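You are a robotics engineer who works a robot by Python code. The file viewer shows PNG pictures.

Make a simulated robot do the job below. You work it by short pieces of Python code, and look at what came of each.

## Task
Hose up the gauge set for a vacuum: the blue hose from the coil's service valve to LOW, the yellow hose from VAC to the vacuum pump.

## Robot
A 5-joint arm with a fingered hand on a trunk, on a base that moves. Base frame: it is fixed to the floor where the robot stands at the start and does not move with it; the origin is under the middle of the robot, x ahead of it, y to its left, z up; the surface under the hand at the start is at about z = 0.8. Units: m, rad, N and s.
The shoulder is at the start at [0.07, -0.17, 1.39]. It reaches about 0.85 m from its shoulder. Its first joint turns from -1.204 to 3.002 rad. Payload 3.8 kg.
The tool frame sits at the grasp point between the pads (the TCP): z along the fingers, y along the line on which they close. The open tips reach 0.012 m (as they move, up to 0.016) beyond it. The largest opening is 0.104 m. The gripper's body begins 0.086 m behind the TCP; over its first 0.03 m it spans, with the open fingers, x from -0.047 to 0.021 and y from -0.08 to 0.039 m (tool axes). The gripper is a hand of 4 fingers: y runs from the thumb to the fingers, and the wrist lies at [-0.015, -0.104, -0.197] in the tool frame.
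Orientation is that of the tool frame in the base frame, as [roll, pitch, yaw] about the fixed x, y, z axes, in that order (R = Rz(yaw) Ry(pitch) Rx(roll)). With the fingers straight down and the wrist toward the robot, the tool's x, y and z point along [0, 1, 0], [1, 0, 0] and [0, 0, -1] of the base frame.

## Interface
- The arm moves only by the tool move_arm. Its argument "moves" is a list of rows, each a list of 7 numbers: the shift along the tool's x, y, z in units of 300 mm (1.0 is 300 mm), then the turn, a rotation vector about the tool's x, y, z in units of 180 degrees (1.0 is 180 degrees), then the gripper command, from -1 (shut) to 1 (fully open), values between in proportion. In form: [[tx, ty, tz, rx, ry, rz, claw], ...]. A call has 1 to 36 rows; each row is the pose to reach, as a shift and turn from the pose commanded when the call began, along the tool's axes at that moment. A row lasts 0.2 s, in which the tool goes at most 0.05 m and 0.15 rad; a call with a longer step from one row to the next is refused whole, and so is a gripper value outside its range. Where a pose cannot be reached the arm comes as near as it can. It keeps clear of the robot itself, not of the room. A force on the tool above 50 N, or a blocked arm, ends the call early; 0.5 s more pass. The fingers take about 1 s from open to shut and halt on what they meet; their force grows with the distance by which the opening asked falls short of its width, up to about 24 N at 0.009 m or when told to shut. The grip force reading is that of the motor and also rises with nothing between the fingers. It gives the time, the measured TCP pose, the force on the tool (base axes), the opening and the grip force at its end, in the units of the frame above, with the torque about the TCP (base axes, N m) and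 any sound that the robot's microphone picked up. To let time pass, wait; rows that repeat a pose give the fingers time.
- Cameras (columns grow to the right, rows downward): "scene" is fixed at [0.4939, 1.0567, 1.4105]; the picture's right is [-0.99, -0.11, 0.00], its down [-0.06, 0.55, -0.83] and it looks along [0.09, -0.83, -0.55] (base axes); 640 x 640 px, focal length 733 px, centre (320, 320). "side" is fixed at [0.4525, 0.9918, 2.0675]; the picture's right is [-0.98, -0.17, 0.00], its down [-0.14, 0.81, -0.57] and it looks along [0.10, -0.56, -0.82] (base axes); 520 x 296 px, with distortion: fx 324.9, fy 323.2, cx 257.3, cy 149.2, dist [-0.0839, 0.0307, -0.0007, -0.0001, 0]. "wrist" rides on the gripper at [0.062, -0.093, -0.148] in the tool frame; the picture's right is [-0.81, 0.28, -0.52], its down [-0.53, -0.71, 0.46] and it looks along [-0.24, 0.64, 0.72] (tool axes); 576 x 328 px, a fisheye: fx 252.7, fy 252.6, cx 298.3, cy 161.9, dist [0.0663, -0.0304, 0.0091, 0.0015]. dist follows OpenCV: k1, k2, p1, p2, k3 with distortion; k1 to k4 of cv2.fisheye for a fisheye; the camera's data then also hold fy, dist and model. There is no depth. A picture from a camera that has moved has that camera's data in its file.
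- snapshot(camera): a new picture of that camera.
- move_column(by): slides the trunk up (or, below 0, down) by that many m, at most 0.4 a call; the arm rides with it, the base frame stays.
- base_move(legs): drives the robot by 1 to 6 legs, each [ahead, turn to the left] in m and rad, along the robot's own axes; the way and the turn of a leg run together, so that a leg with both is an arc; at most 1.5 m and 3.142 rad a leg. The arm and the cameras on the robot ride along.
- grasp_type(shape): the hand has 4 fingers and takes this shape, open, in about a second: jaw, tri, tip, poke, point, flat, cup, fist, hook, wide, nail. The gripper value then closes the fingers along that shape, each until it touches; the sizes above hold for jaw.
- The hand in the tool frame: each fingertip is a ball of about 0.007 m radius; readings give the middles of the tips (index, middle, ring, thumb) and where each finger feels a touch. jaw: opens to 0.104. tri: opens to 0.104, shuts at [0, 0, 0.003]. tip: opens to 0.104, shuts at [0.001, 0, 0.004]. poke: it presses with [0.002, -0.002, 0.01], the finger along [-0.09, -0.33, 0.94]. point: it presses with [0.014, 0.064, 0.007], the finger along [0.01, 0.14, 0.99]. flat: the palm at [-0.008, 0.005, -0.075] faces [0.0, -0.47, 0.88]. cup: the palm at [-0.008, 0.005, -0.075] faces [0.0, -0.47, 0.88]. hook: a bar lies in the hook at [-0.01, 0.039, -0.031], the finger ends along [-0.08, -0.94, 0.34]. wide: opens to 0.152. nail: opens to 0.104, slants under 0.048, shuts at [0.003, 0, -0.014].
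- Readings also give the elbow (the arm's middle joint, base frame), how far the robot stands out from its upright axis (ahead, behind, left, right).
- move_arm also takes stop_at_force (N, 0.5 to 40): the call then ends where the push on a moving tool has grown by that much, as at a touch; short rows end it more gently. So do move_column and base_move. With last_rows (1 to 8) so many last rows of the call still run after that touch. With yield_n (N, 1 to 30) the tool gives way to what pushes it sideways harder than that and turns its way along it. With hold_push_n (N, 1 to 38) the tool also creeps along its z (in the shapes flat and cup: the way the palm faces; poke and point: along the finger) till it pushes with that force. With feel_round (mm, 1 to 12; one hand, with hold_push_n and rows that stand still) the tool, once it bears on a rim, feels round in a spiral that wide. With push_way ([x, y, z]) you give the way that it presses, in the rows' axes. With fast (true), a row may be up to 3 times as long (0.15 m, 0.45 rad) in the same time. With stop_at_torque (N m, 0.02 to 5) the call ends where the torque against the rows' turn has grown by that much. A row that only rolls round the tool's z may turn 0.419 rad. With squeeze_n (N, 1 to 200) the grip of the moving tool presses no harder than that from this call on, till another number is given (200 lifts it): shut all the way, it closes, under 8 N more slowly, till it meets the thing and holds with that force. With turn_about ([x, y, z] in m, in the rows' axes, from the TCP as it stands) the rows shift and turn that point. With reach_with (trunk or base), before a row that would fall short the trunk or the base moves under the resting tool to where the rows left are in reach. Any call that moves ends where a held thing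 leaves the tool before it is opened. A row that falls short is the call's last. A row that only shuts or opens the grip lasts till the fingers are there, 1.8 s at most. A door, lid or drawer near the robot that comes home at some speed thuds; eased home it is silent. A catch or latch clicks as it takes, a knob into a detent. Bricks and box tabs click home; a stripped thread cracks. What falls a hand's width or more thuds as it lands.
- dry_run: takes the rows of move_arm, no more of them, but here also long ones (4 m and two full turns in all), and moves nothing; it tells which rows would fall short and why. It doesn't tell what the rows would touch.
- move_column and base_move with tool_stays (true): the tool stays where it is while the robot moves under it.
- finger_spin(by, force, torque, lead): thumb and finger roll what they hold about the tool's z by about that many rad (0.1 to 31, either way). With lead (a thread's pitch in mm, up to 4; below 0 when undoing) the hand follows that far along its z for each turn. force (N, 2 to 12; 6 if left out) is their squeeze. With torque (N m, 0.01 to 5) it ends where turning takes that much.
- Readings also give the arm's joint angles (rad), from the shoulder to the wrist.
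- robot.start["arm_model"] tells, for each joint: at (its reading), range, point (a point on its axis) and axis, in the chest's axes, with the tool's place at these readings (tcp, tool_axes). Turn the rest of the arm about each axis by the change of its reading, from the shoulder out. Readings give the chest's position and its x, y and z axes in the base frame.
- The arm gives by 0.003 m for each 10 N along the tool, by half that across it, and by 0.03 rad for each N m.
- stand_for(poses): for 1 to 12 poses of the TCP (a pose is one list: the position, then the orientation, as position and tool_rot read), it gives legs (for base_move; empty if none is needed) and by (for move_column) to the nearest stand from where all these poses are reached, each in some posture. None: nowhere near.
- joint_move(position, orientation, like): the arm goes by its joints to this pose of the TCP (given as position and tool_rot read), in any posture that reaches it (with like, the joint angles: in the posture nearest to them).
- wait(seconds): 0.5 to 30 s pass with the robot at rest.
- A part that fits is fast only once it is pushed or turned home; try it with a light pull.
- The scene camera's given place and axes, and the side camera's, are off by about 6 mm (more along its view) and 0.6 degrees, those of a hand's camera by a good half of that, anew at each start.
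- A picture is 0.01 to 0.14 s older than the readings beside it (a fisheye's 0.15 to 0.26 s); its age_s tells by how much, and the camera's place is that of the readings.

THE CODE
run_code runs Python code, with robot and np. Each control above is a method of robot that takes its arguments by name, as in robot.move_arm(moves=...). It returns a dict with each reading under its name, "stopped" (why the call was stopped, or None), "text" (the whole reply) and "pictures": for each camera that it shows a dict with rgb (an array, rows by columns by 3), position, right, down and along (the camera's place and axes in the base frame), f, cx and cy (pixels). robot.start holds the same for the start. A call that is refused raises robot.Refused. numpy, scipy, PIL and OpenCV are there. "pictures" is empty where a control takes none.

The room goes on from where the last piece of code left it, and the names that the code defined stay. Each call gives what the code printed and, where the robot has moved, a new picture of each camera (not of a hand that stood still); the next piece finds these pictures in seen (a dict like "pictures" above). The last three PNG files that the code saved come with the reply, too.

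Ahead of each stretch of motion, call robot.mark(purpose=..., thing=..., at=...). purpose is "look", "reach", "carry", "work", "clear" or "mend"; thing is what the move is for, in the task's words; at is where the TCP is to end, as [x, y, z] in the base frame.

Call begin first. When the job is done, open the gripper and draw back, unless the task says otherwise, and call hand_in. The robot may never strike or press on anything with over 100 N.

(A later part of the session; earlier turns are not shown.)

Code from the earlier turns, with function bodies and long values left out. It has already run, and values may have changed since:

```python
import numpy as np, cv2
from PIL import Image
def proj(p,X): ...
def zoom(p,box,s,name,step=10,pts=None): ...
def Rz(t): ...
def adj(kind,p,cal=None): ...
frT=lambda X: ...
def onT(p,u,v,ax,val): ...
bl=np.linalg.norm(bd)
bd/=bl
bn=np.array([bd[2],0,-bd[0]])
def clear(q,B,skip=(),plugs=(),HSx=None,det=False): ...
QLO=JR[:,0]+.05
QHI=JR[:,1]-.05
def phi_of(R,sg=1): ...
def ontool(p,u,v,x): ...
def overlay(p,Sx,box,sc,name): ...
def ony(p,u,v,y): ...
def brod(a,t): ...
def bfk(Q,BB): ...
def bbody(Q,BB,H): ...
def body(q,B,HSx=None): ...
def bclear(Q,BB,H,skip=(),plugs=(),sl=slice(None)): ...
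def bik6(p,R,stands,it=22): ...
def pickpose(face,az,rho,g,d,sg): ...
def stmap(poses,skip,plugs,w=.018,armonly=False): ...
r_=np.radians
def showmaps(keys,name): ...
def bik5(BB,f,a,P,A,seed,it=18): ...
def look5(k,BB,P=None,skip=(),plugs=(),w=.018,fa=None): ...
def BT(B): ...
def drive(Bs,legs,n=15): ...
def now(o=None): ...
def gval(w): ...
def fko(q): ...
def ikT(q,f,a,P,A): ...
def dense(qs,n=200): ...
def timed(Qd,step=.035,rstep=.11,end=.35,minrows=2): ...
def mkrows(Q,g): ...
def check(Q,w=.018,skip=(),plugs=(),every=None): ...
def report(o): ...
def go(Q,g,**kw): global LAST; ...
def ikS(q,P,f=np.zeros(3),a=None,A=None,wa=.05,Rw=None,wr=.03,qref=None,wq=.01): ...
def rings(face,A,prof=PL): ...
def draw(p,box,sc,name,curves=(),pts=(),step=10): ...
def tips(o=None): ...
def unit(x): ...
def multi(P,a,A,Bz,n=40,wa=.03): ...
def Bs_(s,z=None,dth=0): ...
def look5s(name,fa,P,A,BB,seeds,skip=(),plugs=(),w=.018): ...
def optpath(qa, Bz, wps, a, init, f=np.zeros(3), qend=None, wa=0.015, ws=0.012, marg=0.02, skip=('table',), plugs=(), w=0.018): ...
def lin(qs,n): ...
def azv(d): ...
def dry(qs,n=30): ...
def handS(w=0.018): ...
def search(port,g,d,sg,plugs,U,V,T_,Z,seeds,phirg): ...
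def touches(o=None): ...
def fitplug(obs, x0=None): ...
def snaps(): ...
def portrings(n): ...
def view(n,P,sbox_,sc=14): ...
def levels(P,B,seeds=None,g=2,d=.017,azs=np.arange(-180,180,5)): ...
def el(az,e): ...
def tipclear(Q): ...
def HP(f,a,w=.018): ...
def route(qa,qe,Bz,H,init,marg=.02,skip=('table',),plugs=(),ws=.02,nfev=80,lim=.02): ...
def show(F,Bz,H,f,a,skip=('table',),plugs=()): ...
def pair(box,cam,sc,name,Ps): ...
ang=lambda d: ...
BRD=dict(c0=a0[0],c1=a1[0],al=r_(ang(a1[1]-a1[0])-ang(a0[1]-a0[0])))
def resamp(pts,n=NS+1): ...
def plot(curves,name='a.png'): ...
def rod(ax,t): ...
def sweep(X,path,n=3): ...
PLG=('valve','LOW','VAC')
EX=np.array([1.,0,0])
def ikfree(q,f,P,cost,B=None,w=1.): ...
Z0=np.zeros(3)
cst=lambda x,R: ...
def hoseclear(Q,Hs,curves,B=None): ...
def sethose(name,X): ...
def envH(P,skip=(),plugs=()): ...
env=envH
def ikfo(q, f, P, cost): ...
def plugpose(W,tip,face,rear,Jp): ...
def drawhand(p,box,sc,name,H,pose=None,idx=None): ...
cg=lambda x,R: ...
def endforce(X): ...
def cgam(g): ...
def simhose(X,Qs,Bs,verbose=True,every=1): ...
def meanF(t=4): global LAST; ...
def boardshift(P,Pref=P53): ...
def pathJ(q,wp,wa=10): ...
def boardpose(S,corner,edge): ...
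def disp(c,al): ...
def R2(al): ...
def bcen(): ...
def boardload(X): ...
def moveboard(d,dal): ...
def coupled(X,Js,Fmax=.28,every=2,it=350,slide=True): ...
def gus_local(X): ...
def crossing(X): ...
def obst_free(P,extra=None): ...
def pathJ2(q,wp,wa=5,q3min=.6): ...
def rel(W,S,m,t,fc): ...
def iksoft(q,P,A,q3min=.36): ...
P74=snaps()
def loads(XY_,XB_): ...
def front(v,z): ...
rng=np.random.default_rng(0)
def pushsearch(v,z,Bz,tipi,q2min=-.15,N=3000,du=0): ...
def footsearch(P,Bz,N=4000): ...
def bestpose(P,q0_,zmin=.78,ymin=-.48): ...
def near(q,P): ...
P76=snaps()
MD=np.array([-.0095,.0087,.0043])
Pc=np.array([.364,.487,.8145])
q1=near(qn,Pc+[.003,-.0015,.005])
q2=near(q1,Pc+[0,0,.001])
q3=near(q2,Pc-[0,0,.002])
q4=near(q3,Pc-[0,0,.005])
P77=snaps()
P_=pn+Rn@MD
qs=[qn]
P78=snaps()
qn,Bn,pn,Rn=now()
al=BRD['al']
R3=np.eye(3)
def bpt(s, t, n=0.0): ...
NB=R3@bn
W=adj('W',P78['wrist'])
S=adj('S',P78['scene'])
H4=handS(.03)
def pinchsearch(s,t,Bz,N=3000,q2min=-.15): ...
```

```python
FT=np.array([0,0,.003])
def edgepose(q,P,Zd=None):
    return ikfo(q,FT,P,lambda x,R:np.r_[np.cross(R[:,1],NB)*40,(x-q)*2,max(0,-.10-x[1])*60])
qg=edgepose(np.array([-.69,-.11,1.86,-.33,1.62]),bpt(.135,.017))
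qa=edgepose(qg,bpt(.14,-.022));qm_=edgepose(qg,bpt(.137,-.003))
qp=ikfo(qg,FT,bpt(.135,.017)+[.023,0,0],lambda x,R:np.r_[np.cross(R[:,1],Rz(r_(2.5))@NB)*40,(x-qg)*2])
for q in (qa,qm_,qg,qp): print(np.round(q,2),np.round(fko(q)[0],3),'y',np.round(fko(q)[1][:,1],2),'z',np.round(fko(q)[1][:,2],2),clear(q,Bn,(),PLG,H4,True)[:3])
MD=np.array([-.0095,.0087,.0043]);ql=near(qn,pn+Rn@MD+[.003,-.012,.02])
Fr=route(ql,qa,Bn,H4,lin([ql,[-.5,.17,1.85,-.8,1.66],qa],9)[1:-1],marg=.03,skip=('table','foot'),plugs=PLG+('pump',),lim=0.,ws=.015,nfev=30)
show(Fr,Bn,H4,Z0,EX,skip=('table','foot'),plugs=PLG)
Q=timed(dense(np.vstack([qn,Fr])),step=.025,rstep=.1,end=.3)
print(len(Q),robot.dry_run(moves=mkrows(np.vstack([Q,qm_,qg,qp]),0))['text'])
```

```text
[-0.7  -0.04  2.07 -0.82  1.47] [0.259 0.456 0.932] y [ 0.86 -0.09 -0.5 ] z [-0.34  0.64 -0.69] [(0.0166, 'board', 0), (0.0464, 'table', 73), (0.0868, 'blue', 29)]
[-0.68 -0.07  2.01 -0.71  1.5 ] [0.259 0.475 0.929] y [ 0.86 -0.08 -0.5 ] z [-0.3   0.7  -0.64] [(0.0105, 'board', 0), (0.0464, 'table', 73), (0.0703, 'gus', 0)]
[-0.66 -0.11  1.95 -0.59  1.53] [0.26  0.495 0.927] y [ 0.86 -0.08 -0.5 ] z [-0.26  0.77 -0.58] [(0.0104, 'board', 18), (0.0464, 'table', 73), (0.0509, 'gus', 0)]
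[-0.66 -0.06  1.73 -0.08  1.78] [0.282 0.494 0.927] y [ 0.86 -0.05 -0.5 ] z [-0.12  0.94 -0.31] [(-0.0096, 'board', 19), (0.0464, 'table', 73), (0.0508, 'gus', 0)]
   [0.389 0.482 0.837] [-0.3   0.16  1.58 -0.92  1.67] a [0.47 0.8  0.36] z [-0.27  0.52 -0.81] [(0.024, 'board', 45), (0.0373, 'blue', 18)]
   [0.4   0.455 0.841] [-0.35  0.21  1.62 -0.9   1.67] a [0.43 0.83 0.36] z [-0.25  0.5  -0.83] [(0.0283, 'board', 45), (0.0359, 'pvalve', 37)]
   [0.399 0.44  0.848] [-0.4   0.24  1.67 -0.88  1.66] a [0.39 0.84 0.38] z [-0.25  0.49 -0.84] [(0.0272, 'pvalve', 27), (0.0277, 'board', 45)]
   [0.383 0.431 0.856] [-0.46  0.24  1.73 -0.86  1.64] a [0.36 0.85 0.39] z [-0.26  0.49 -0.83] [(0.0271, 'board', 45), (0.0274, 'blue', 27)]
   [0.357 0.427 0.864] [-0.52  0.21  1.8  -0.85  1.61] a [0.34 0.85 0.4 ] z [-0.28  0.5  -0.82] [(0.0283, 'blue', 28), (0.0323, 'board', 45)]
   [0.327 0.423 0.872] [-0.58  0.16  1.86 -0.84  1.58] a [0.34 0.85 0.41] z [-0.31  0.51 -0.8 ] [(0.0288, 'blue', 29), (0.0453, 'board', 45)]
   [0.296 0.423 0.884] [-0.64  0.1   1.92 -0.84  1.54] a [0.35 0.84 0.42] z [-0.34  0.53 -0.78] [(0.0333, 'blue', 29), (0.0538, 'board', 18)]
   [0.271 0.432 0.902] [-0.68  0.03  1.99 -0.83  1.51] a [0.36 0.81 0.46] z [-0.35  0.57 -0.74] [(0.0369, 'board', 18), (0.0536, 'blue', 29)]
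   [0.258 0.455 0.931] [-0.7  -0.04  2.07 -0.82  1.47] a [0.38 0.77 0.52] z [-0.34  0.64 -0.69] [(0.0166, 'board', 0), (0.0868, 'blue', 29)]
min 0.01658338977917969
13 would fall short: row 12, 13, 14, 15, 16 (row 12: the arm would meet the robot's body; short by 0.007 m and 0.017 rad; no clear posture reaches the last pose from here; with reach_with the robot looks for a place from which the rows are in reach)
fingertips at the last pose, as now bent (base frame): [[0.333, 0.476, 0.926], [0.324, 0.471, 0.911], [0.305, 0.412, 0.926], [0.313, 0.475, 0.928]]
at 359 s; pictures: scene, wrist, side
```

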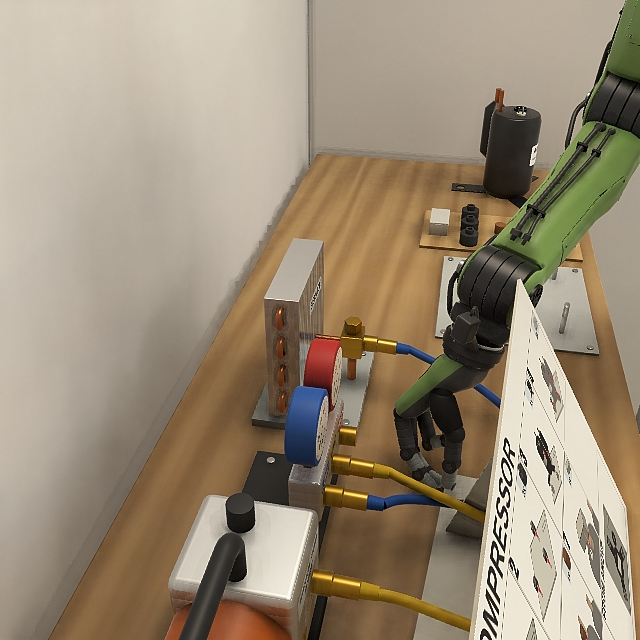

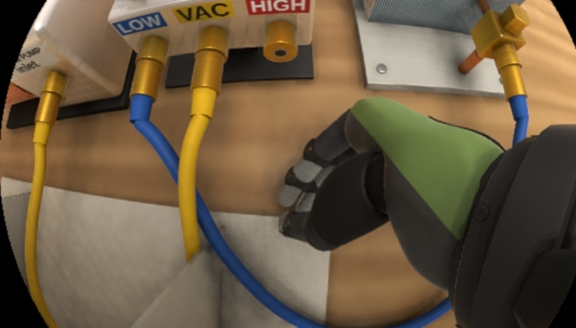

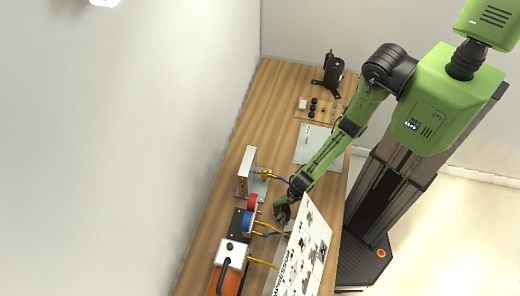

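```python
def okpath(qs):
    rows=mkrows(np.array(qs),0)
    try: return robot.dry_run(moves=rows)['text'].startswith('every row')
    except robot.Refused as e: return str(e)
LIM={}
for q1_ in (-.7,-.6,-.5,-.4,-.3,-.15):
    lo,hi=-.3,.15
    for k in range(5):
        m=(lo+hi)/2;qt=np.array([q1_,m,1.8,-.7,1.6]);qv=qt.copy();qv[1]=.2
        if okpath(lin([qn,qv,qt],9)[1:]) is True: hi=m
        else: lo=m
    LIM[q1_]=hi
print(LIM)
```

```text
{-0.7: -0.0046875, -0.6: -0.0046875, -0.5: -0.0046875, -0.4: -0.01875, -0.3: -0.1734375, -0.15: -0.1734375}
at 359 s; pictures: scene, wrist, side
```

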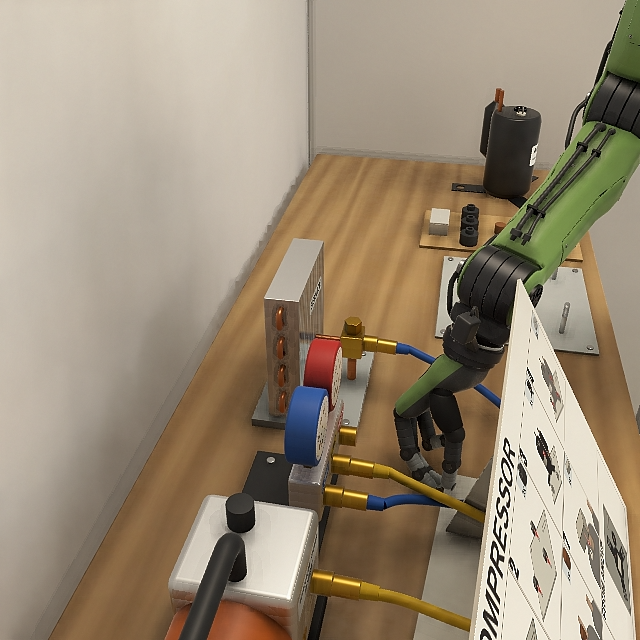

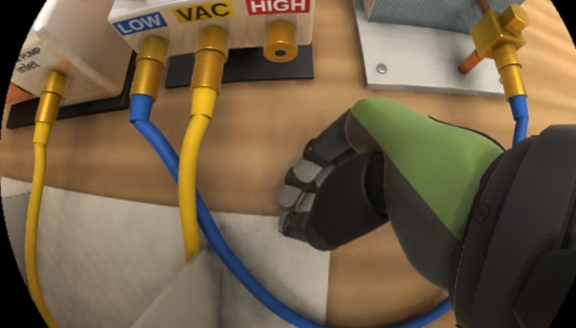

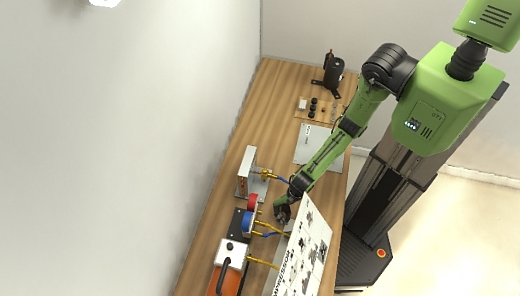

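```python
def pinchsearch(s,t,Bz,lo,hi,N=4000,amax=25):
    P=bpt(s,t);Q=rng.uniform(lo,hi,(N,5));BB=np.tile(Bz,(N,1))
    for k in range(25):
        p,R,pts,axs=bfk(Q,BB);x=p+R@FT;e=P-x;J=np.cross(axs,x[:,None]-pts).transpose(0,2,1)
        dq=np.einsum('nij,ni->nj',J,np.linalg.solve(J@J.transpose(0,2,1)+1e-4*np.eye(3),e[...,None])[...,0]);Q=np.clip(Q+dq*np.minimum(1,.3/(np.abs(dq).max(1)+1e-9))[:,None],lo,hi)
    ok=(np.abs(e).max(1)<1e-3)&(np.abs(R[:,:,1]@NB)>np.cos(r_(amax)));Q=Q[ok];BB=BB[ok];R=R[ok]
    if not len(Q): print(s,'none');return
    Pb,r=bbody(Q,BB,H4);k=len(H4)+16;Pb=Pb[:,:k];r=r[:k];E=env(Pb.reshape(-1,3))
    allow=np.r_[np.clip(.02-np.linalg.norm(H4[:,:3]*[1,0,1],axis=1)*.3,0,.015),np.zeros(16)]
    D=np.min([d.reshape(len(Q),-1)-r+(allow if n=='board' else 0) for n,d in E.items()],0).min(1)
    i=D.argmax();print(s,round(D[i],3),np.round(Q[i],2),'y.n',round(np.degrees(np.arccos(abs(R[i][:,1]@NB)))),'x',np.round(R[i][:,0],2),'z',np.round(R[i][:,2],2),clear(Q[i],Bz,(),PLG,H4,True)[:2]);return Q[i]
print('q2>=0');PA={s:pinchsearch(s,.014,Bn,np.array([-1.,.01,.6,-1.9,.3]),np.array([.3,.4,2.4,1.2,2.8])) for s in (.12,.15,.18,.21,.24)}
print('q1>=-.28');PB={s:pinchsearch(s,.014,Bn,np.array([-.28,-.15,.3,-1.95,.0]),np.array([.6,.4,2.4,1.2,2.8])) for s in (.08,.12,.15,.18,.21)}
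Bb=drive(Bn,[(-.12,0)])[-1];print('backed 0.12',Bb);PC={s:pinchsearch(s,.014,Bb,np.array([-.28,-.15,.3,-1.95,.0]),np.array([.6,.4,2.4,1.2,2.8])) for s in (.08,.12,.15)}
```

```text
q2>=0
0.12 none
0.15 none
0.18 none
0.21 0.025 [-0.73  0.01  2.11 -0.51  1.68] y.n 5 x [0.4  0.51 0.76] z [-0.19  0.86 -0.47] [(0.0099, 'board', 18), (0.0464, 'table', 73)]
0.24 0.025 [-0.73  0.07  2.21 -0.65  1.84] y.n 1 x [0.5  0.48 0.73] z [-0.18  0.87 -0.45] [(0.01, 'board', 18), (0.0464, 'table', 73)]
q1>=-.28
0.08 0.019 [-0.28 -0.11  0.61  1.2   1.65] y.n 23 x [ 0.18 -0.06  0.98] z [-0.08  0.99  0.07] [(0.006, 'board', 19), (0.0194, 'blue', 37)]
0.12 -0.01 [-0.28 -0.08  1.92 -1.66  1.58] y.n 25 x [ 0.52  0.85 -0.02] z [-0.57  0.33 -0.75] [(-0.01, 'board', 34), (0.0305, 'gus', 45)]
0.15 -0.007 [-0.28 -0.05  2.01 -1.73  1.61] y.n 25 x [0.55 0.83 0.  ] z [-0.53  0.35 -0.77] [(-0.0073, 'board', 34), (0.0461, 'gus', 45)]
0.18 -0.004 [-0.28 -0.02  2.11 -1.78  1.62] y.n 23 x [0.55 0.83 0.05] z [-0.5   0.38 -0.78] [(-0.0039, 'board', 34), (0.0464, 'table', 73)]
0.21 0.005 [-0.28  0.    2.2  -1.83  1.71] y.n 25 x [0.61 0.79 0.09] z [-0.44  0.43 -0.79] [(0.0042, 'board', 23), (0.0464, 'table', 73)]
backed 0.12 [-0.0425  0.1783  1.4766  1.0459]
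0.08 0.023 [-0.27 -0.13  1.09  0.39  1.88] y.n 6 x [0.53 0.07 0.85] z [-0.06  1.   -0.05] [(0.0085, 'board', 19), (0.0271, 'table', 29)]
0.12 0.023 [-0.27 -0.09  1.1   0.54  1.85] y.n 11 x [ 0.41 -0.02  0.91] z [-0.06  1.    0.06] [(0.0078, 'board', 19), (0.0362, 'blue', 37)]
0.15 0.022 [-0.28 -0.06  1.85 -0.99  1.75] y.n 12 x [0.6  0.6  0.52] z [-0.27  0.77 -0.58] [(0.0087, 'board', 9), (0.0556, 'gus', 0)]
at 359 s; pictures: none, as the robot has not moved
```

```python
WO=.085;H5=handS(WO);TB=H5[18,:3]
def thumbsearch(s,t,Bz,lo,hi,N=4000,gap=.006):
    P=bpt(s,t,-.003-.008-gap);Q=rng.uniform(lo,hi,(N,5));BB=np.tile(Bz,(N,1))
    for k in range(25):
        p,R,pts,axs=bfk(Q,BB);x=p+R@TB;e=P-x;J=np.cross(axs,x[:,None]-pts).transpose(0,2,1)
        dq=np.einsum('nij,ni->nj',J,np.linalg.solve(J@J.transpose(0,2,1)+1e-4*np.eye(3),e[...,None])[...,0]);Q=np.clip(Q+dq*np.minimum(1,.3/(np.abs(dq).max(1)+1e-9))[:,None],lo,hi)
    ok=(np.abs(e).max(1)<1e-3)&(R[:,:,1]@NB>np.cos(r_(35)));Q=Q[ok];BB=BB[ok];R=R[ok]
    if not len(Q): print(s,'none');return
    Pb,r=bbody(Q,BB,H5);k=len(H5)+16;Pb=Pb[:,:k];r=r[:k];E=env(Pb.reshape(-1,3))
    allow=np.zeros(k);allow[18:21]=[.03,.02,.01]
    D=np.min([d.reshape(len(Q),-1)-r+(allow if n=='board' else 0) for n,d in E.items()],0).min(1)
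    i=(np.minimum(D,.02)-.003*np.abs(Q-qn).sum(1)).argmax();print(s,round(D[i],3),np.round(Q[i],2),'y.n',round(np.degrees(np.arccos(abs(R[i][:,1]@NB)))),'x',np.round(R[i][:,0],2),'z',np.round(R[i][:,2],2),clear(Q[i],Bz,(),PLG,H5,True)[:2]);return Q[i]
PT={s:thumbsearch(s,.016,Bn,np.array([-1.,.025,.6,-1.9,.3]),np.array([.3,.4,2.4,1.2,2.8])) for s in (.13,.15,.17,.19,.21,.23)}
```

```text
0.13 none
0.15 none
0.17 0.013 [-0.66  0.02  1.8  -0.15  1.78] y.n 5 x [0.43 0.37 0.82] z [-0.15  0.93 -0.34] [(0.0013, 'board', 19), (0.0464, 'table', 73)]
0.19 0.015 [-0.68  0.02  2.   -0.58  2.02] y.n 15 x [0.7  0.37 0.61] z [-0.11  0.9  -0.42] [(0.0028, 'board', 19), (0.0464, 'table', 73)]
0.21 0.017 [-0.67  0.02  2.11 -0.84  2.21] y.n 28 x [0.84 0.29 0.47] z [-0.05  0.88 -0.46] [(0.0039, 'board', 19), (0.0464, 'table', 73)]
0.23 0.019 [-0.69  0.02  2.16 -0.86  2.36] y.n 35 x [0.89 0.16 0.42] z [ 0.03  0.91 -0.41] [(0.0052, 'board', 19), (0.0464, 'table', 73)]
at 359 s; pictures: none, as the robot has not moved
```

```python
def tp(q,P,w=3): return ikfo(q,TB,np.array(P),lambda x,R:np.r_[(x-q)*w,max(0,.025-x[1])*300])
qg=tp(np.array([-.68,.025,1.98,-.5,1.97]),bpt(.187,.016,-.017))
qm_=tp(qg,bpt(.187,-.004,-.019));qa=tp(qm_,bpt(.183,-.028,-.019))
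Pg=bpt(.187,.016,-.017);qp=[qg]
for du in (.008,.016,.024,.032): qp.append(tp(qp[-1],Pg+[du,0,0]))
for q in [qa,qm_]+qp: 
    Sx,_,_=body(q,Bn,H5);d=env(Sx[:,:3])['board']-Sx[:,3];print(np.round(q,2),np.round(fko(q)[0],3),'y',np.round(fko(q)[1][:,1],2),'thumb',np.round(d[18:21],3),'rest',round(np.delete(d,[18,19,20]).min(),3),np.delete(np.arange(len(d)),[18,19,20])[np.delete(d,[18,19,20]).argmin()])
Fr=route(ql,qa,Bn,handS(.06),lin([ql,[-.5,.22,1.8,-.8,1.75],qa],9)[1:-1],marg=.03,skip=('table','foot'),plugs=PLG+('pump',),lim=0.,ws=.015,nfev=30)
Q=timed(dense(np.vstack([qn,Fr,qm_,qg])),step=.022,rstep=.1,end=.3)
w=np.interp(np.arange(len(Q)),[2,len(Q)*.7],[.003,WO])
check(Q,w=w,skip=('table','foot'),plugs=PLG,every=1)
print(len(Q),robot.dry_run(moves=mkrows(np.vstack([Q,qp[1:]]),0))['text'])
```

```text
[-0.78  0.1   2.01 -0.49  1.97] [0.301 0.441 0.949] y [ 0.78 -0.19 -0.6 ] thumb [0.025 0.035 0.046] rest 0.057 21
[-0.73  0.06  2.   -0.5   1.96] [0.304 0.465 0.951] y [ 0.77 -0.18 -0.61] thumb [0.009 0.014 0.023] rest 0.034 21
[-0.68  0.02  1.97 -0.5   1.96] [0.307 0.484 0.95 ] y [ 0.76 -0.18 -0.62] thumb [0.006 0.004 0.005] rest 0.015 21
[-0.67  0.05  1.96 -0.51  1.96] [0.316 0.485 0.95 ] y [ 0.77 -0.17 -0.61] thumb [-0.    -0.003  0.001] rest 0.012 21
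[-0.65  0.08  1.96 -0.51  1.97] [0.325 0.485 0.951] y [ 0.79 -0.17 -0.59] thumb [-0.007 -0.01  -0.001] rest 0.011 21
[-0.64  0.11  1.95 -0.51  1.97] [0.333 0.485 0.952] y [ 0.8  -0.16 -0.58] thumb [-0.008 -0.006 -0.   ] rest 0.012 21
[-0.63  0.13  1.95 -0.51  1.98] [0.342 0.486 0.953] y [ 0.81 -0.15 -0.56] thumb [-0.001  0.001  0.005] rest 0.014 21
    [0.389 0.493 0.827] [-0.25  0.14  1.52 -0.91  1.67] (0.026, 'board', 49)
    [0.39  0.485 0.838] [-0.29  0.16  1.58 -0.92  1.67] (0.0243, 'board', 45)
    [0.395 0.466 0.839] [-0.34  0.19  1.6  -0.89  1.7 ] (0.0269, 'board', 45)
    [0.39  0.45  0.849] [-0.42  0.21  1.66 -0.82  1.77] (0.0293, 'board', 45)
    [0.375 0.446 0.863] [-0.49  0.21  1.73 -0.75  1.81] (0.0284, 'blue', 27)
    [0.357 0.441 0.874] [-0.56  0.19  1.79 -0.7   1.84] (0.0291, 'blue', 27)
    [0.34  0.434 0.885] [-0.62  0.17  1.84 -0.65  1.87] (0.0302, 'blue', 28)
    [0.324 0.43  0.898] [-0.68  0.15  1.89 -0.61  1.9 ] (0.0355, 'blue', 29)
    [0.311 0.43  0.915] [-0.73  0.13  1.94 -0.56  1.93] (0.0331, 'board', 18)
    [0.305 0.435 0.935] [-0.76  0.12  1.98 -0.52  1.96] (0.0258, 'board', 18)
    [0.301 0.446 0.949] [-0.77  0.08  2.01 -0.49  1.97] (0.0206, 'board', 18)
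    [0.304 0.463 0.951] [-0.73  0.06  2.   -0.5   1.96] (0.0095, 'board', 18)
    [0.306 0.476 0.951] [-0.7   0.04  1.98 -0.5   1.96] (0.0059, 'board', 19)
    [0.307 0.484 0.95 ] [-0.68  0.02  1.97 -0.5   1.96] (0.0036, 'board', 19)
rows 14 min clear (0.0036, 'board', 19) at 13 end (0.0036, 'board', 19)
14 every row is in reach
fingertips at the last pose, as now bent (base frame): [[0.392, 0.463, 0.95], [0.381, 0.456, 0.937], [0.364, 0.4, 0.963], [0.373, 0.462, 0.954]]
at 359 s; pictures: scene, wrist, side
```

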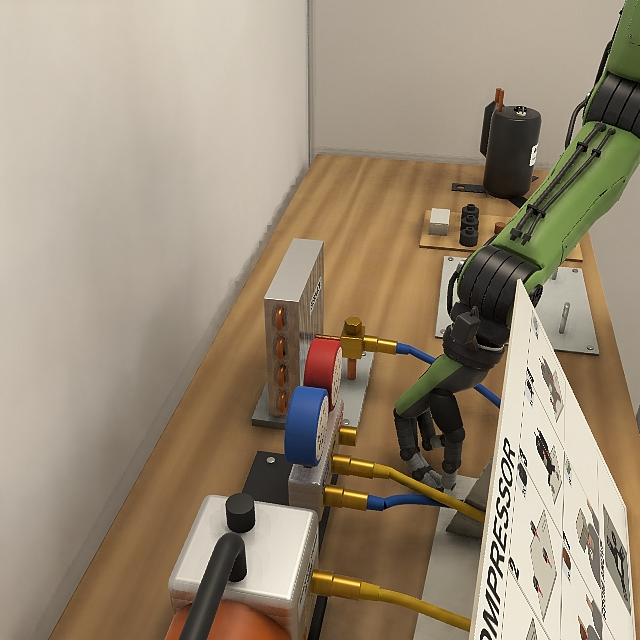

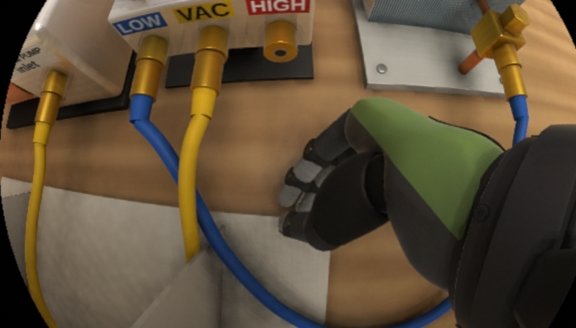

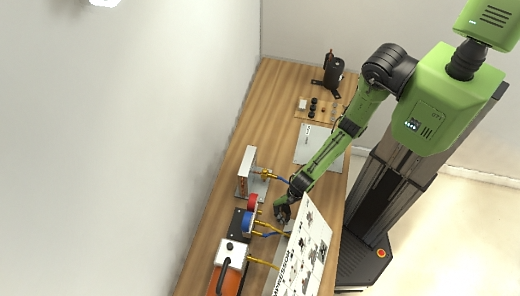

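```python
Q=timed(dense(np.vstack([qn,Fr])),step=.022,rstep=.1,end=.3)
w=np.interp(np.arange(len(Q)),[2,len(Q)*.8],[.003,WO])
check(Q,w=w,skip=('table','foot'),plugs=PLG)
robot.mark(purpose='mend',thing='instruction board, shoved aside by the yellow hose',at=frT(fko(qg)[0]).tolist())
go(Q,[gval(x) for x in w]);print(tips())
P79=snaps();boardshift(P79,P74)
W=adj('W',P79['wrist']);edge=frT(np.array([bpt(s,0,-.003) for s in np.linspace(0,bl,30)]))
draw(W,(120,60,440,328),3,'a.png',curves=[edge],step=20);zoom(P79['side'],(270,150,350,250),9,'b.png')
```

```text
rows 12 min clear (0.0243, 'board', 45) at 1 end (0.0251, 'board', 18)
stopped: None | TCP_T [0.301  0.4411 0.9466] F_T [ 1.1045 -0.0115  0.2   ] M_T [-0.0231  0.0383  0.    ] w 0.087 gf 0.0
fingertips: [[0.0089, 0.0512, 0.0034], [-0.0074, 0.0508, 0.0043], [-0.024, -0.0074, -0.0556], [-0.0004, -0.0511, 0.003]]
joint angles: [-0.777, 0.094, 0.0, 2.011, 0.0, -0.497, 1.963]
joints allow a turn about the tool's z of: [0.0, 0.0]
err mm [ 0.491   0.4167 -1.9254] rot deg [-0.2954  0.1303  0.3108]
[[0.3457 0.4386 0.9199]
 [0.3353 0.4319 0.9093]
 [0.2895 0.3831 0.9619]
 [0.2606 0.453  0.9756]]
board px shift [(0, 0, 0.99), (0, 0, 0.99), (0, 0, 0.61)]
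at 362 s; pictures: scene, wrist, side, a.png, b.png
```

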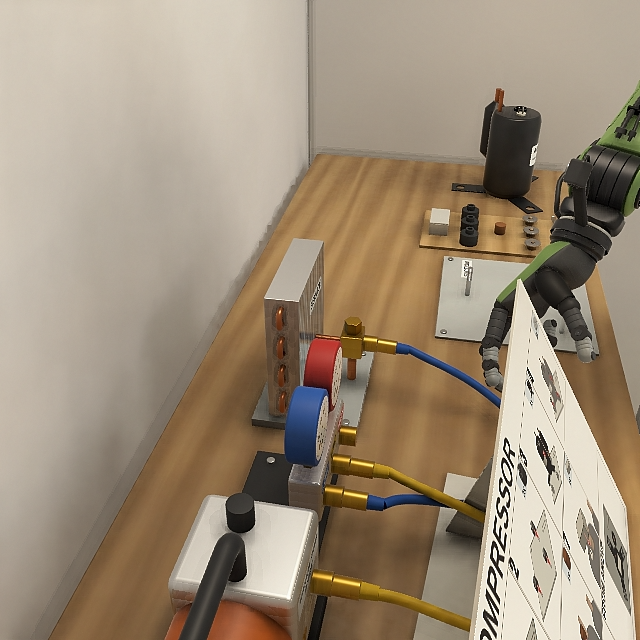

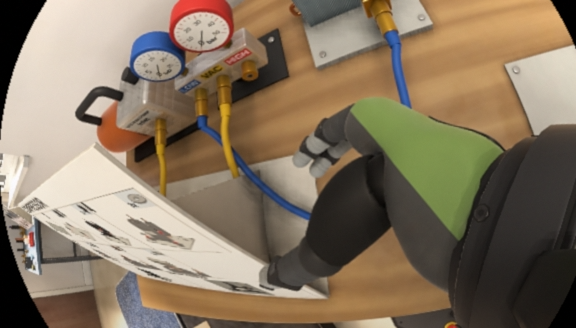

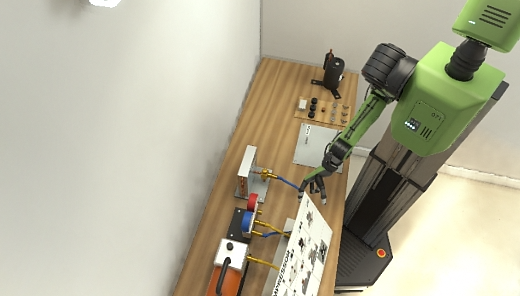

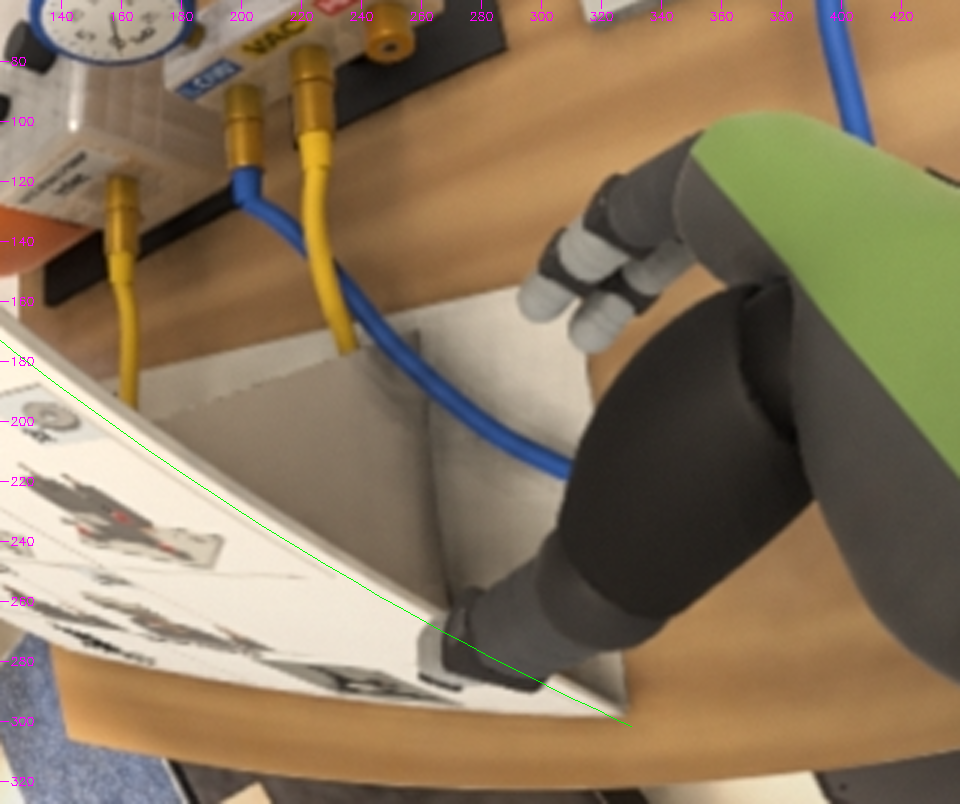

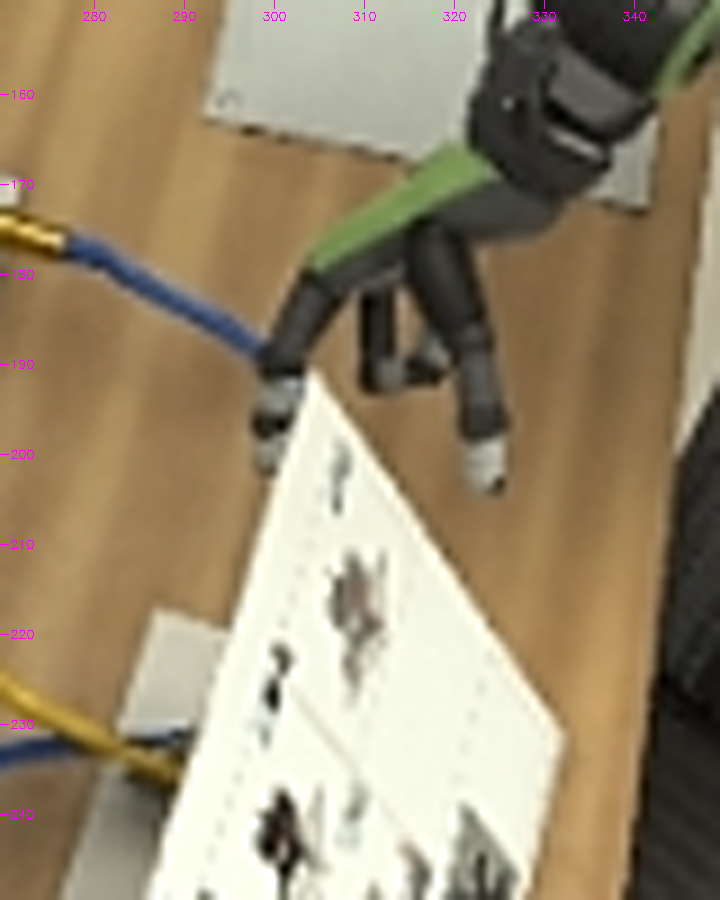

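```python
qn,Bn,pn,Rn=now();TB=np.array([-.0004,-.0511,.003])
qm_=tp(qn,bpt(.186,-.004,-.018));Pg=bpt(.187,.018,-.015);qg=tp(qm_,Pg);qp=[qg]
for du in (.007,.015,.023,.031): qp.append(tp(qp[-1],Pg+[du,.0,0]))
Q=np.vstack([timed(dense([qn,qm_,qg]),step=.012,end=.8),qp[1:]])
print(np.round(Q,2))
go(Q,gval(WO),stop_at_force=7);meanF(1)
P80=snaps();boardshift(P80,P74);zoom(P80['scene'],(370,420,530,640),4,'a.png')
```

```text
[[-0.75  0.08  2.   -0.5   1.96]
 [-0.73  0.07  1.99 -0.5   1.96]
 [-0.7   0.05  1.98 -0.5   1.96]
 [-0.67  0.04  1.96 -0.51  1.96]
 [-0.66  0.06  1.96 -0.51  1.96]
 [-0.65  0.09  1.95 -0.51  1.96]
 [-0.64  0.11  1.95 -0.51  1.97]
 [-0.63  0.14  1.94 -0.51  1.97]]
stopped: stopped in row 8: the force on the tool changed by as much as was asked; the commanded pose now lies on the row's line, as far along as the tool got | TCP_T [0.3392 0.4864 0.954 ] F_T [-4.5325 -2.2708  4.8   ] M_T [0.0383 0.0231 0.05  ] w 0.0873 gf 0.0
fingertips: [[0.0089, 0.0512, 0.0034], [-0.0074, 0.0508, 0.0043], [-0.024, -0.0074, -0.0556], [0.0014, -0.0524, 0.0031]]
touch: [-, -, -, [0.0028, -0.0441, -0.0216]]
joint angles: [-0.634, 0.133, 0.0, 1.957, 0.0, -0.515, 1.984]
joints allow a turn about the tool's z of: [0.0, 0.0]
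stopped in row 8: the force on the tool changed by as much as was asked; the commanded pose now lies on the row's line, as far along as the tool got
err mm [-6.2243 -0.271   2.7895] rot deg [ 0.3002  0.4886 -0.5455]
mean F_T [-5.03 -2.3   6.07] ['touch: [-, -, -, [0.0024, -0.043, -0.0228]]']
board px shift [(-30, -10, 0.61), (-27, -8, 0.42), (8, 60, 0.64)]
at 367 s; pictures: scene, wrist, side, a.png
```

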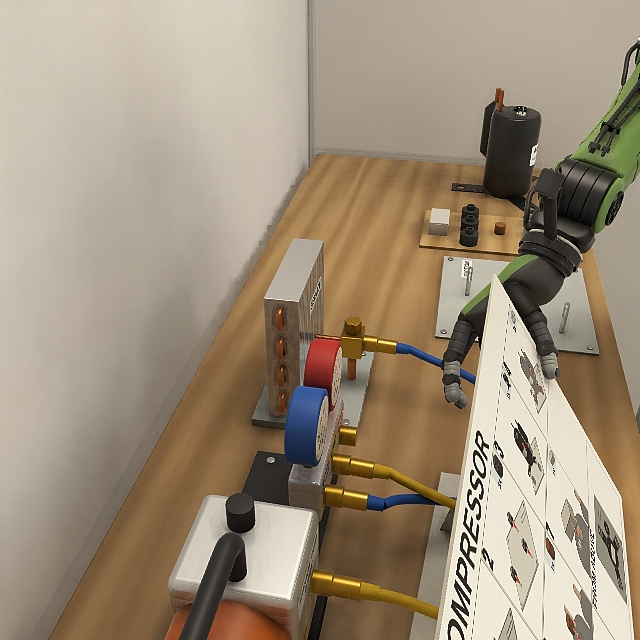

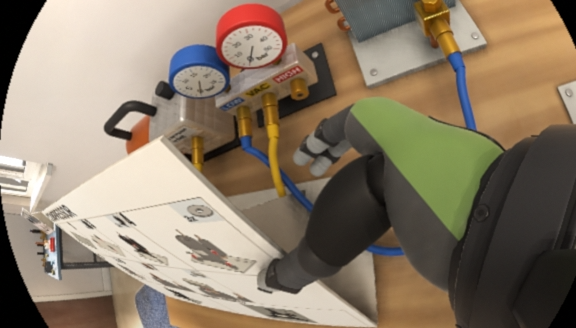

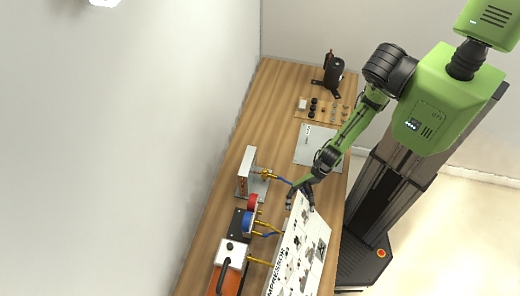

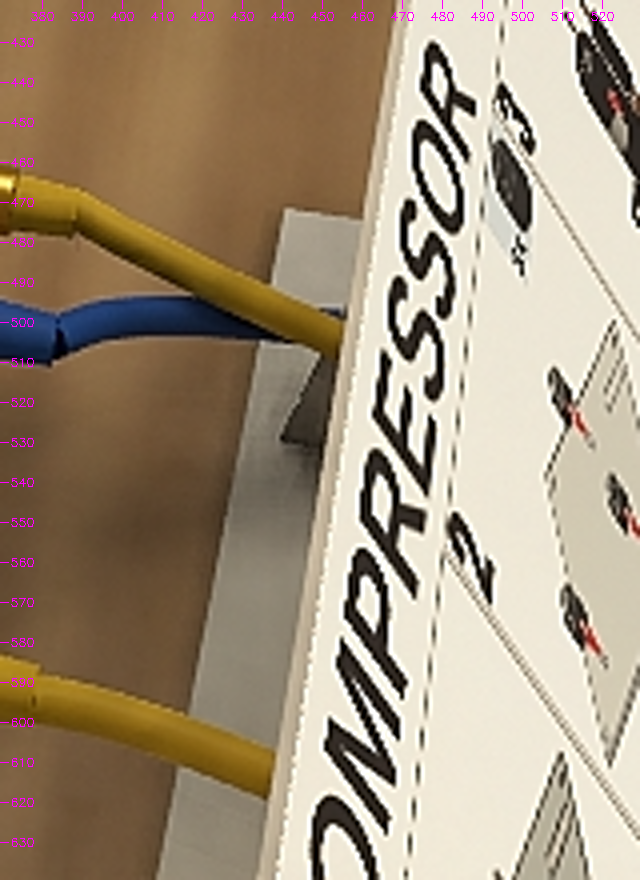

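```python
qn,Bn,pn,Rn=now();P_=pn+Rn@TB
qs=[qn]
for d in ((-.004,0,0),(-.008,0,-.0005),(-.012,0,-.001),(-.016,0,-.001),(-.02,0,-.001),(-.024,-.002,-.001),(-.028,-.008,0),(-.031,-.018,0)): qs.append(tp(qs[-1],P_+d))
robot.mark(purpose='clear',thing='instruction board',at=frT(fko(qs[-1])[0]).tolist())
go(np.array(qs[1:]),gval(WO));meanF(1)
P81=snaps();boardshift(P81,P74);zoom(P81['scene'],(400,440,560,640),5,'a.png');zoom(P81['scene'],(480,250,640,540),3,'b.png')
```

```text
stopped: None | TCP_T [0.3096 0.4674 0.9497] F_T [ 0.4148 -0.1673  1.    ] M_T [-0.0016  0.0199  0.02  ] w 0.087 gf 0.0
fingertips: [[0.0089, 0.0512, 0.0034], [-0.0074, 0.0508, 0.0043], [-0.024, -0.0074, -0.0556], [0.0003, -0.051, 0.0034]]
joint angles: [-0.712, 0.065, 0.0, 1.986, 0.0, -0.504, 1.963]
joints allow a turn about the tool's z of: [0.0, 0.0]
err mm [ 2.1302  1.3332 -1.5079] rot deg [-0.1538  0.0505  0.1716]
mean F_T [ 0.16 -0.3  -0.06] []
board px shift [(-5, -2, 0.74), (-8, -2, 0.69), (-9, 0, 0.64)]
at 370 s; pictures: scene, wrist, side, a.png, b.png
```

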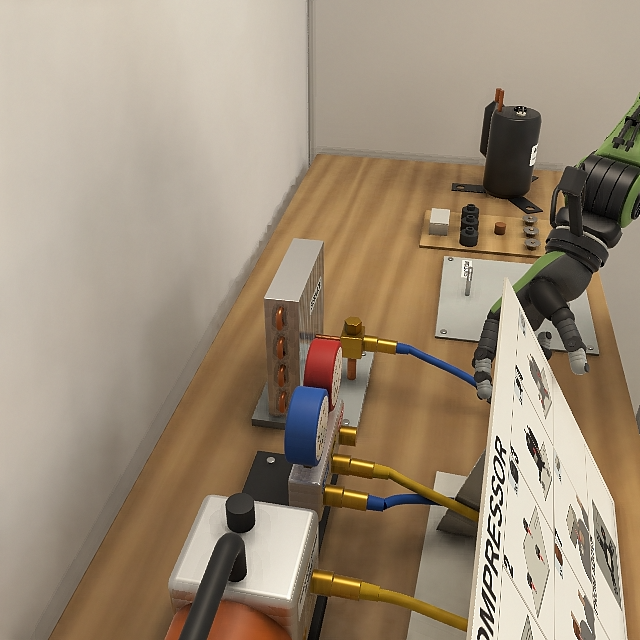

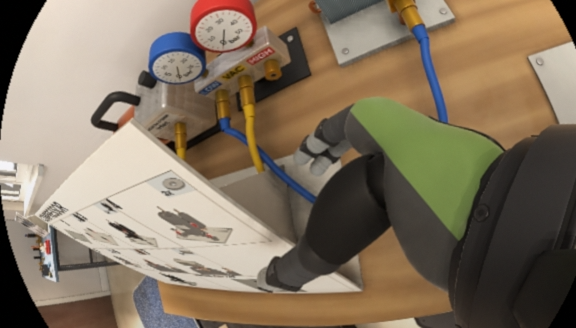

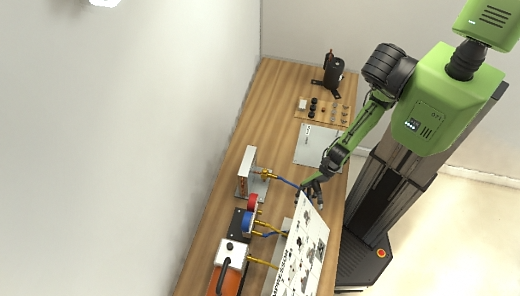

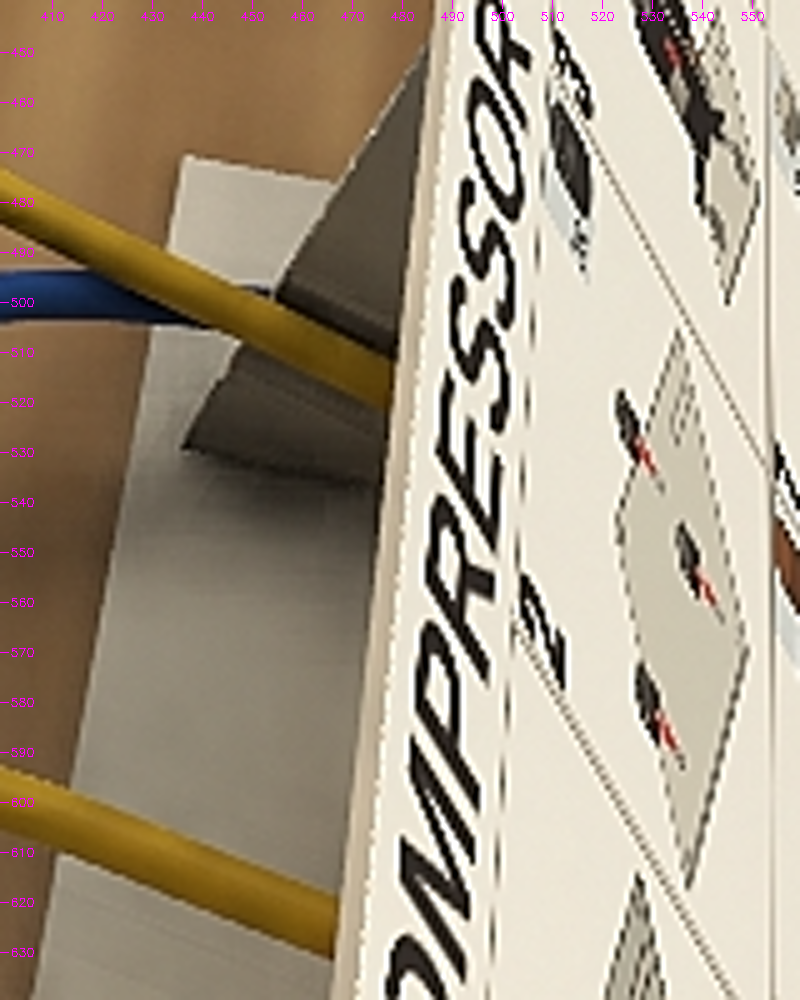

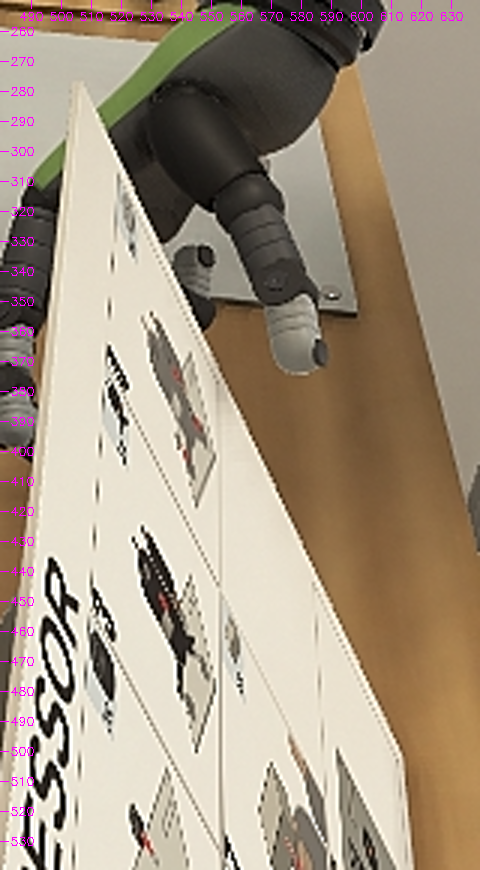

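```python
S=adj('S',P81['scene'])
c,al=boardpose(S,(436.7,470.5),(406,639));print(c,np.degrees(al));disp(c,al);BRD.update(c1=c,al=al)
print('top corner predicted',proj(S,frT(bpt(bl,0))),'bottom',proj(S,frT(bpt(0,0))))
qn,Bn,pn,Rn=now()
qa=ikfo(qn,Z0,pn+[.003,-.05,.005],lambda x,R:(x-qn)*3)
qe=ikfo(qa,Z0,np.array([.35,.27,1.02]),lambda x,R:np.r_[(x-np.array([-.8,.42,2.2,-1.0,2.0]))*3])
Q=timed(dense([qn,qa,qe]),step=.03,rstep=.1,end=.3)
w=np.linspace(WO,.104,len(Q));check(Q,w=w,skip=('table',),plugs=PLG+('pump',),every=1)
robot.mark(purpose='clear',thing='gauge set and hoses',at=frT(fko(qe)[0]).tolist())
go(Q,np.linspace(gval(WO),1,len(Q)))
P82=snaps();boardshift(P82,P81)
```

```text
[0.3906 0.4714] -3.729157327524518
   foot centre [-0.0264  0.0048] 0.0269
   front edge centre [-0.0262  0.0111] 0.0285
   near front corner [-0.0397  0.0115] 0.0413
   near back corner [-0.0401 -0.0011] 0.0401
   far back corner [-0.0131 -0.002 ] 0.0132
top corner predicted [502.3914 274.4614] bottom [612.1268 499.9123]
    [0.31  0.455 0.95 ] [-0.74  0.1   2.   -0.5   1.97] (0.0148, 'board', 18)
    [0.311 0.436 0.951] [-0.78  0.14  2.02 -0.5   1.98] (0.0276, 'board', 18)
    [0.314 0.414 0.957] [-0.84  0.22  2.06 -0.5   1.98] (0.0489, 'board', 18)
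    [0.319 0.398 0.967] [-0.88  0.31  2.11 -0.51  1.98] (0.0661, 'board', 18)
    [0.322 0.384 0.976] [-0.92  0.4   2.15 -0.53  1.97] (0.0783, 'blue', 10)
    [0.323 0.373 0.983] [-0.96  0.47  2.19 -0.56  1.95] (0.0826, 'blue', 10)
    [0.324 0.362 0.989] [-0.99  0.54  2.23 -0.6   1.94] (0.0871, 'blue', 10)
    [0.324 0.351 0.993] [-1.01  0.61  2.26 -0.64  1.91] (0.0916, 'blue', 10)
    [0.325 0.341 0.997] [-1.04  0.67  2.29 -0.69  1.89] (0.0958, 'blue', 10)
    [0.326 0.331 1.   ] [-1.05  0.72  2.32 -0.75  1.86] (0.0991, 'blue', 9)
    [0.328 0.321 1.003] [-1.07  0.77  2.35 -0.81  1.82] (0.1023, 'blue', 9)
    [0.331 0.311 1.006] [-1.08  0.82  2.38 -0.87  1.79] (0.1059, 'blue', 9)
    [0.335 0.3   1.009] [-1.09  0.86  2.4  -0.94  1.75] (0.1101, 'blue', 9)
    [0.34  0.29  1.012] [-1.1   0.89  2.43 -1.01  1.71] (0.1141, 'pvalve', 9)
    [0.344 0.281 1.014] [-1.1   0.92  2.44 -1.07  1.67] (0.1173, 'pvalve', 9)
    [0.348 0.275 1.017] [-1.1   0.94  2.46 -1.12  1.64] (0.1193, 'pvalve', 0)
    [0.35  0.27  1.018] [-1.1   0.95  2.46 -1.15  1.62] (0.1204, 'pvalve', 0)
rows 17 min clear (0.0148, 'board', 18) at 0 end (0.1204, 'pvalve', 0)
stopped: None | TCP_T [0.3505 0.2708 1.019 ] F_T [0.2509 0.6221 0.1   ] M_T [-0.0415  0.0167 -0.03  ] w 0.1017 gf 0.0
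fingertips: [[0.0088, 0.0572, 0.0033], [-0.008, 0.0584, 0.0042], [-0.024, -0.0074, -0.0556], [-0.0001, -0.0582, 0.0019]]
joint angles: [-1.103, 0.948, 0.0, 2.466, 0.0, -1.147, 1.625]
joints allow a turn about the tool's z of: [0.0, 0.0]
err mm [0.0579 0.3931 0.6776] rot deg [ 0.0487 -0.0605 -0.0118]
board px shift [(0, 0, 1.0), (0, 0, 1.0), (0, 0, 1.0)]
at 374 s; pictures: scene, wrist, side
```

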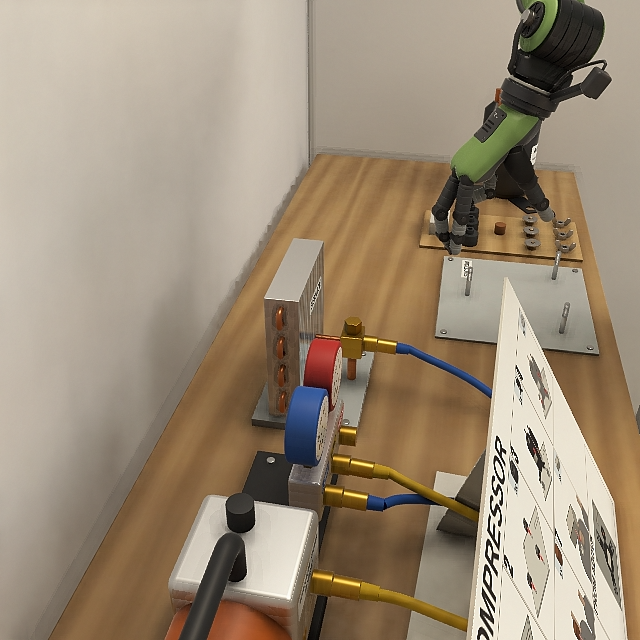

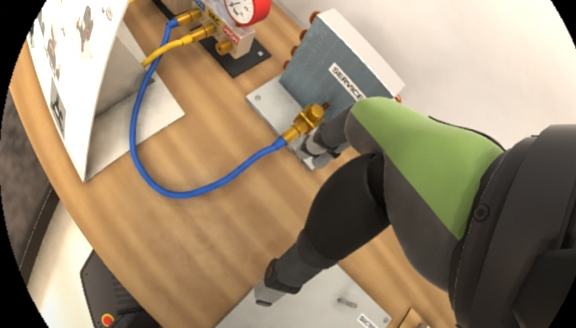

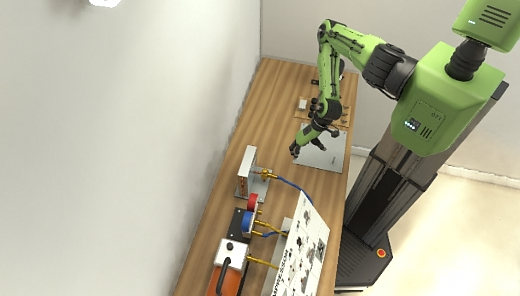

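```python
o=robot.wait(seconds=15);LAST=o;print([l for l in o['text'].split('\n') if l.startswith(('heard','mean'))])
P83=snaps();boardshift(P83,P81)
ims=[]
for box in ((335,315,435,375),(315,440,415,520),(300,555,400,615)):
    zoom(P83['scene'],box,8,'t0.png');ims.append(np.array(Image.open('t0.png')))
Image.fromarray(np.vstack(ims)).save('a.png')
st=robot.start['pictures']
zoom(st['scene'],(400,70,620,370),3,'t0.png',20);i0=np.array(Image.open('t0.png'));zoom(P81['scene'],(400,70,620,370),3,'t0.png',20);i1=np.array(Image.open('t0.png'))
Image.fromarray(np.hstack([i0,i1])).save('b.png')
Image.fromarray(np.hstack([st['scene']['rgb'],P83['scene']['rgb']])).save('c.png')
```

```text
['mean force: [0.06, -0.01, 0.01]']
board px shift [(0, 0, 1.0), (0, 0, 1.0), (0, 0, 1.0)]
at 389 s; pictures: scene, wrist, side, t0.png, b.png, c.png
```

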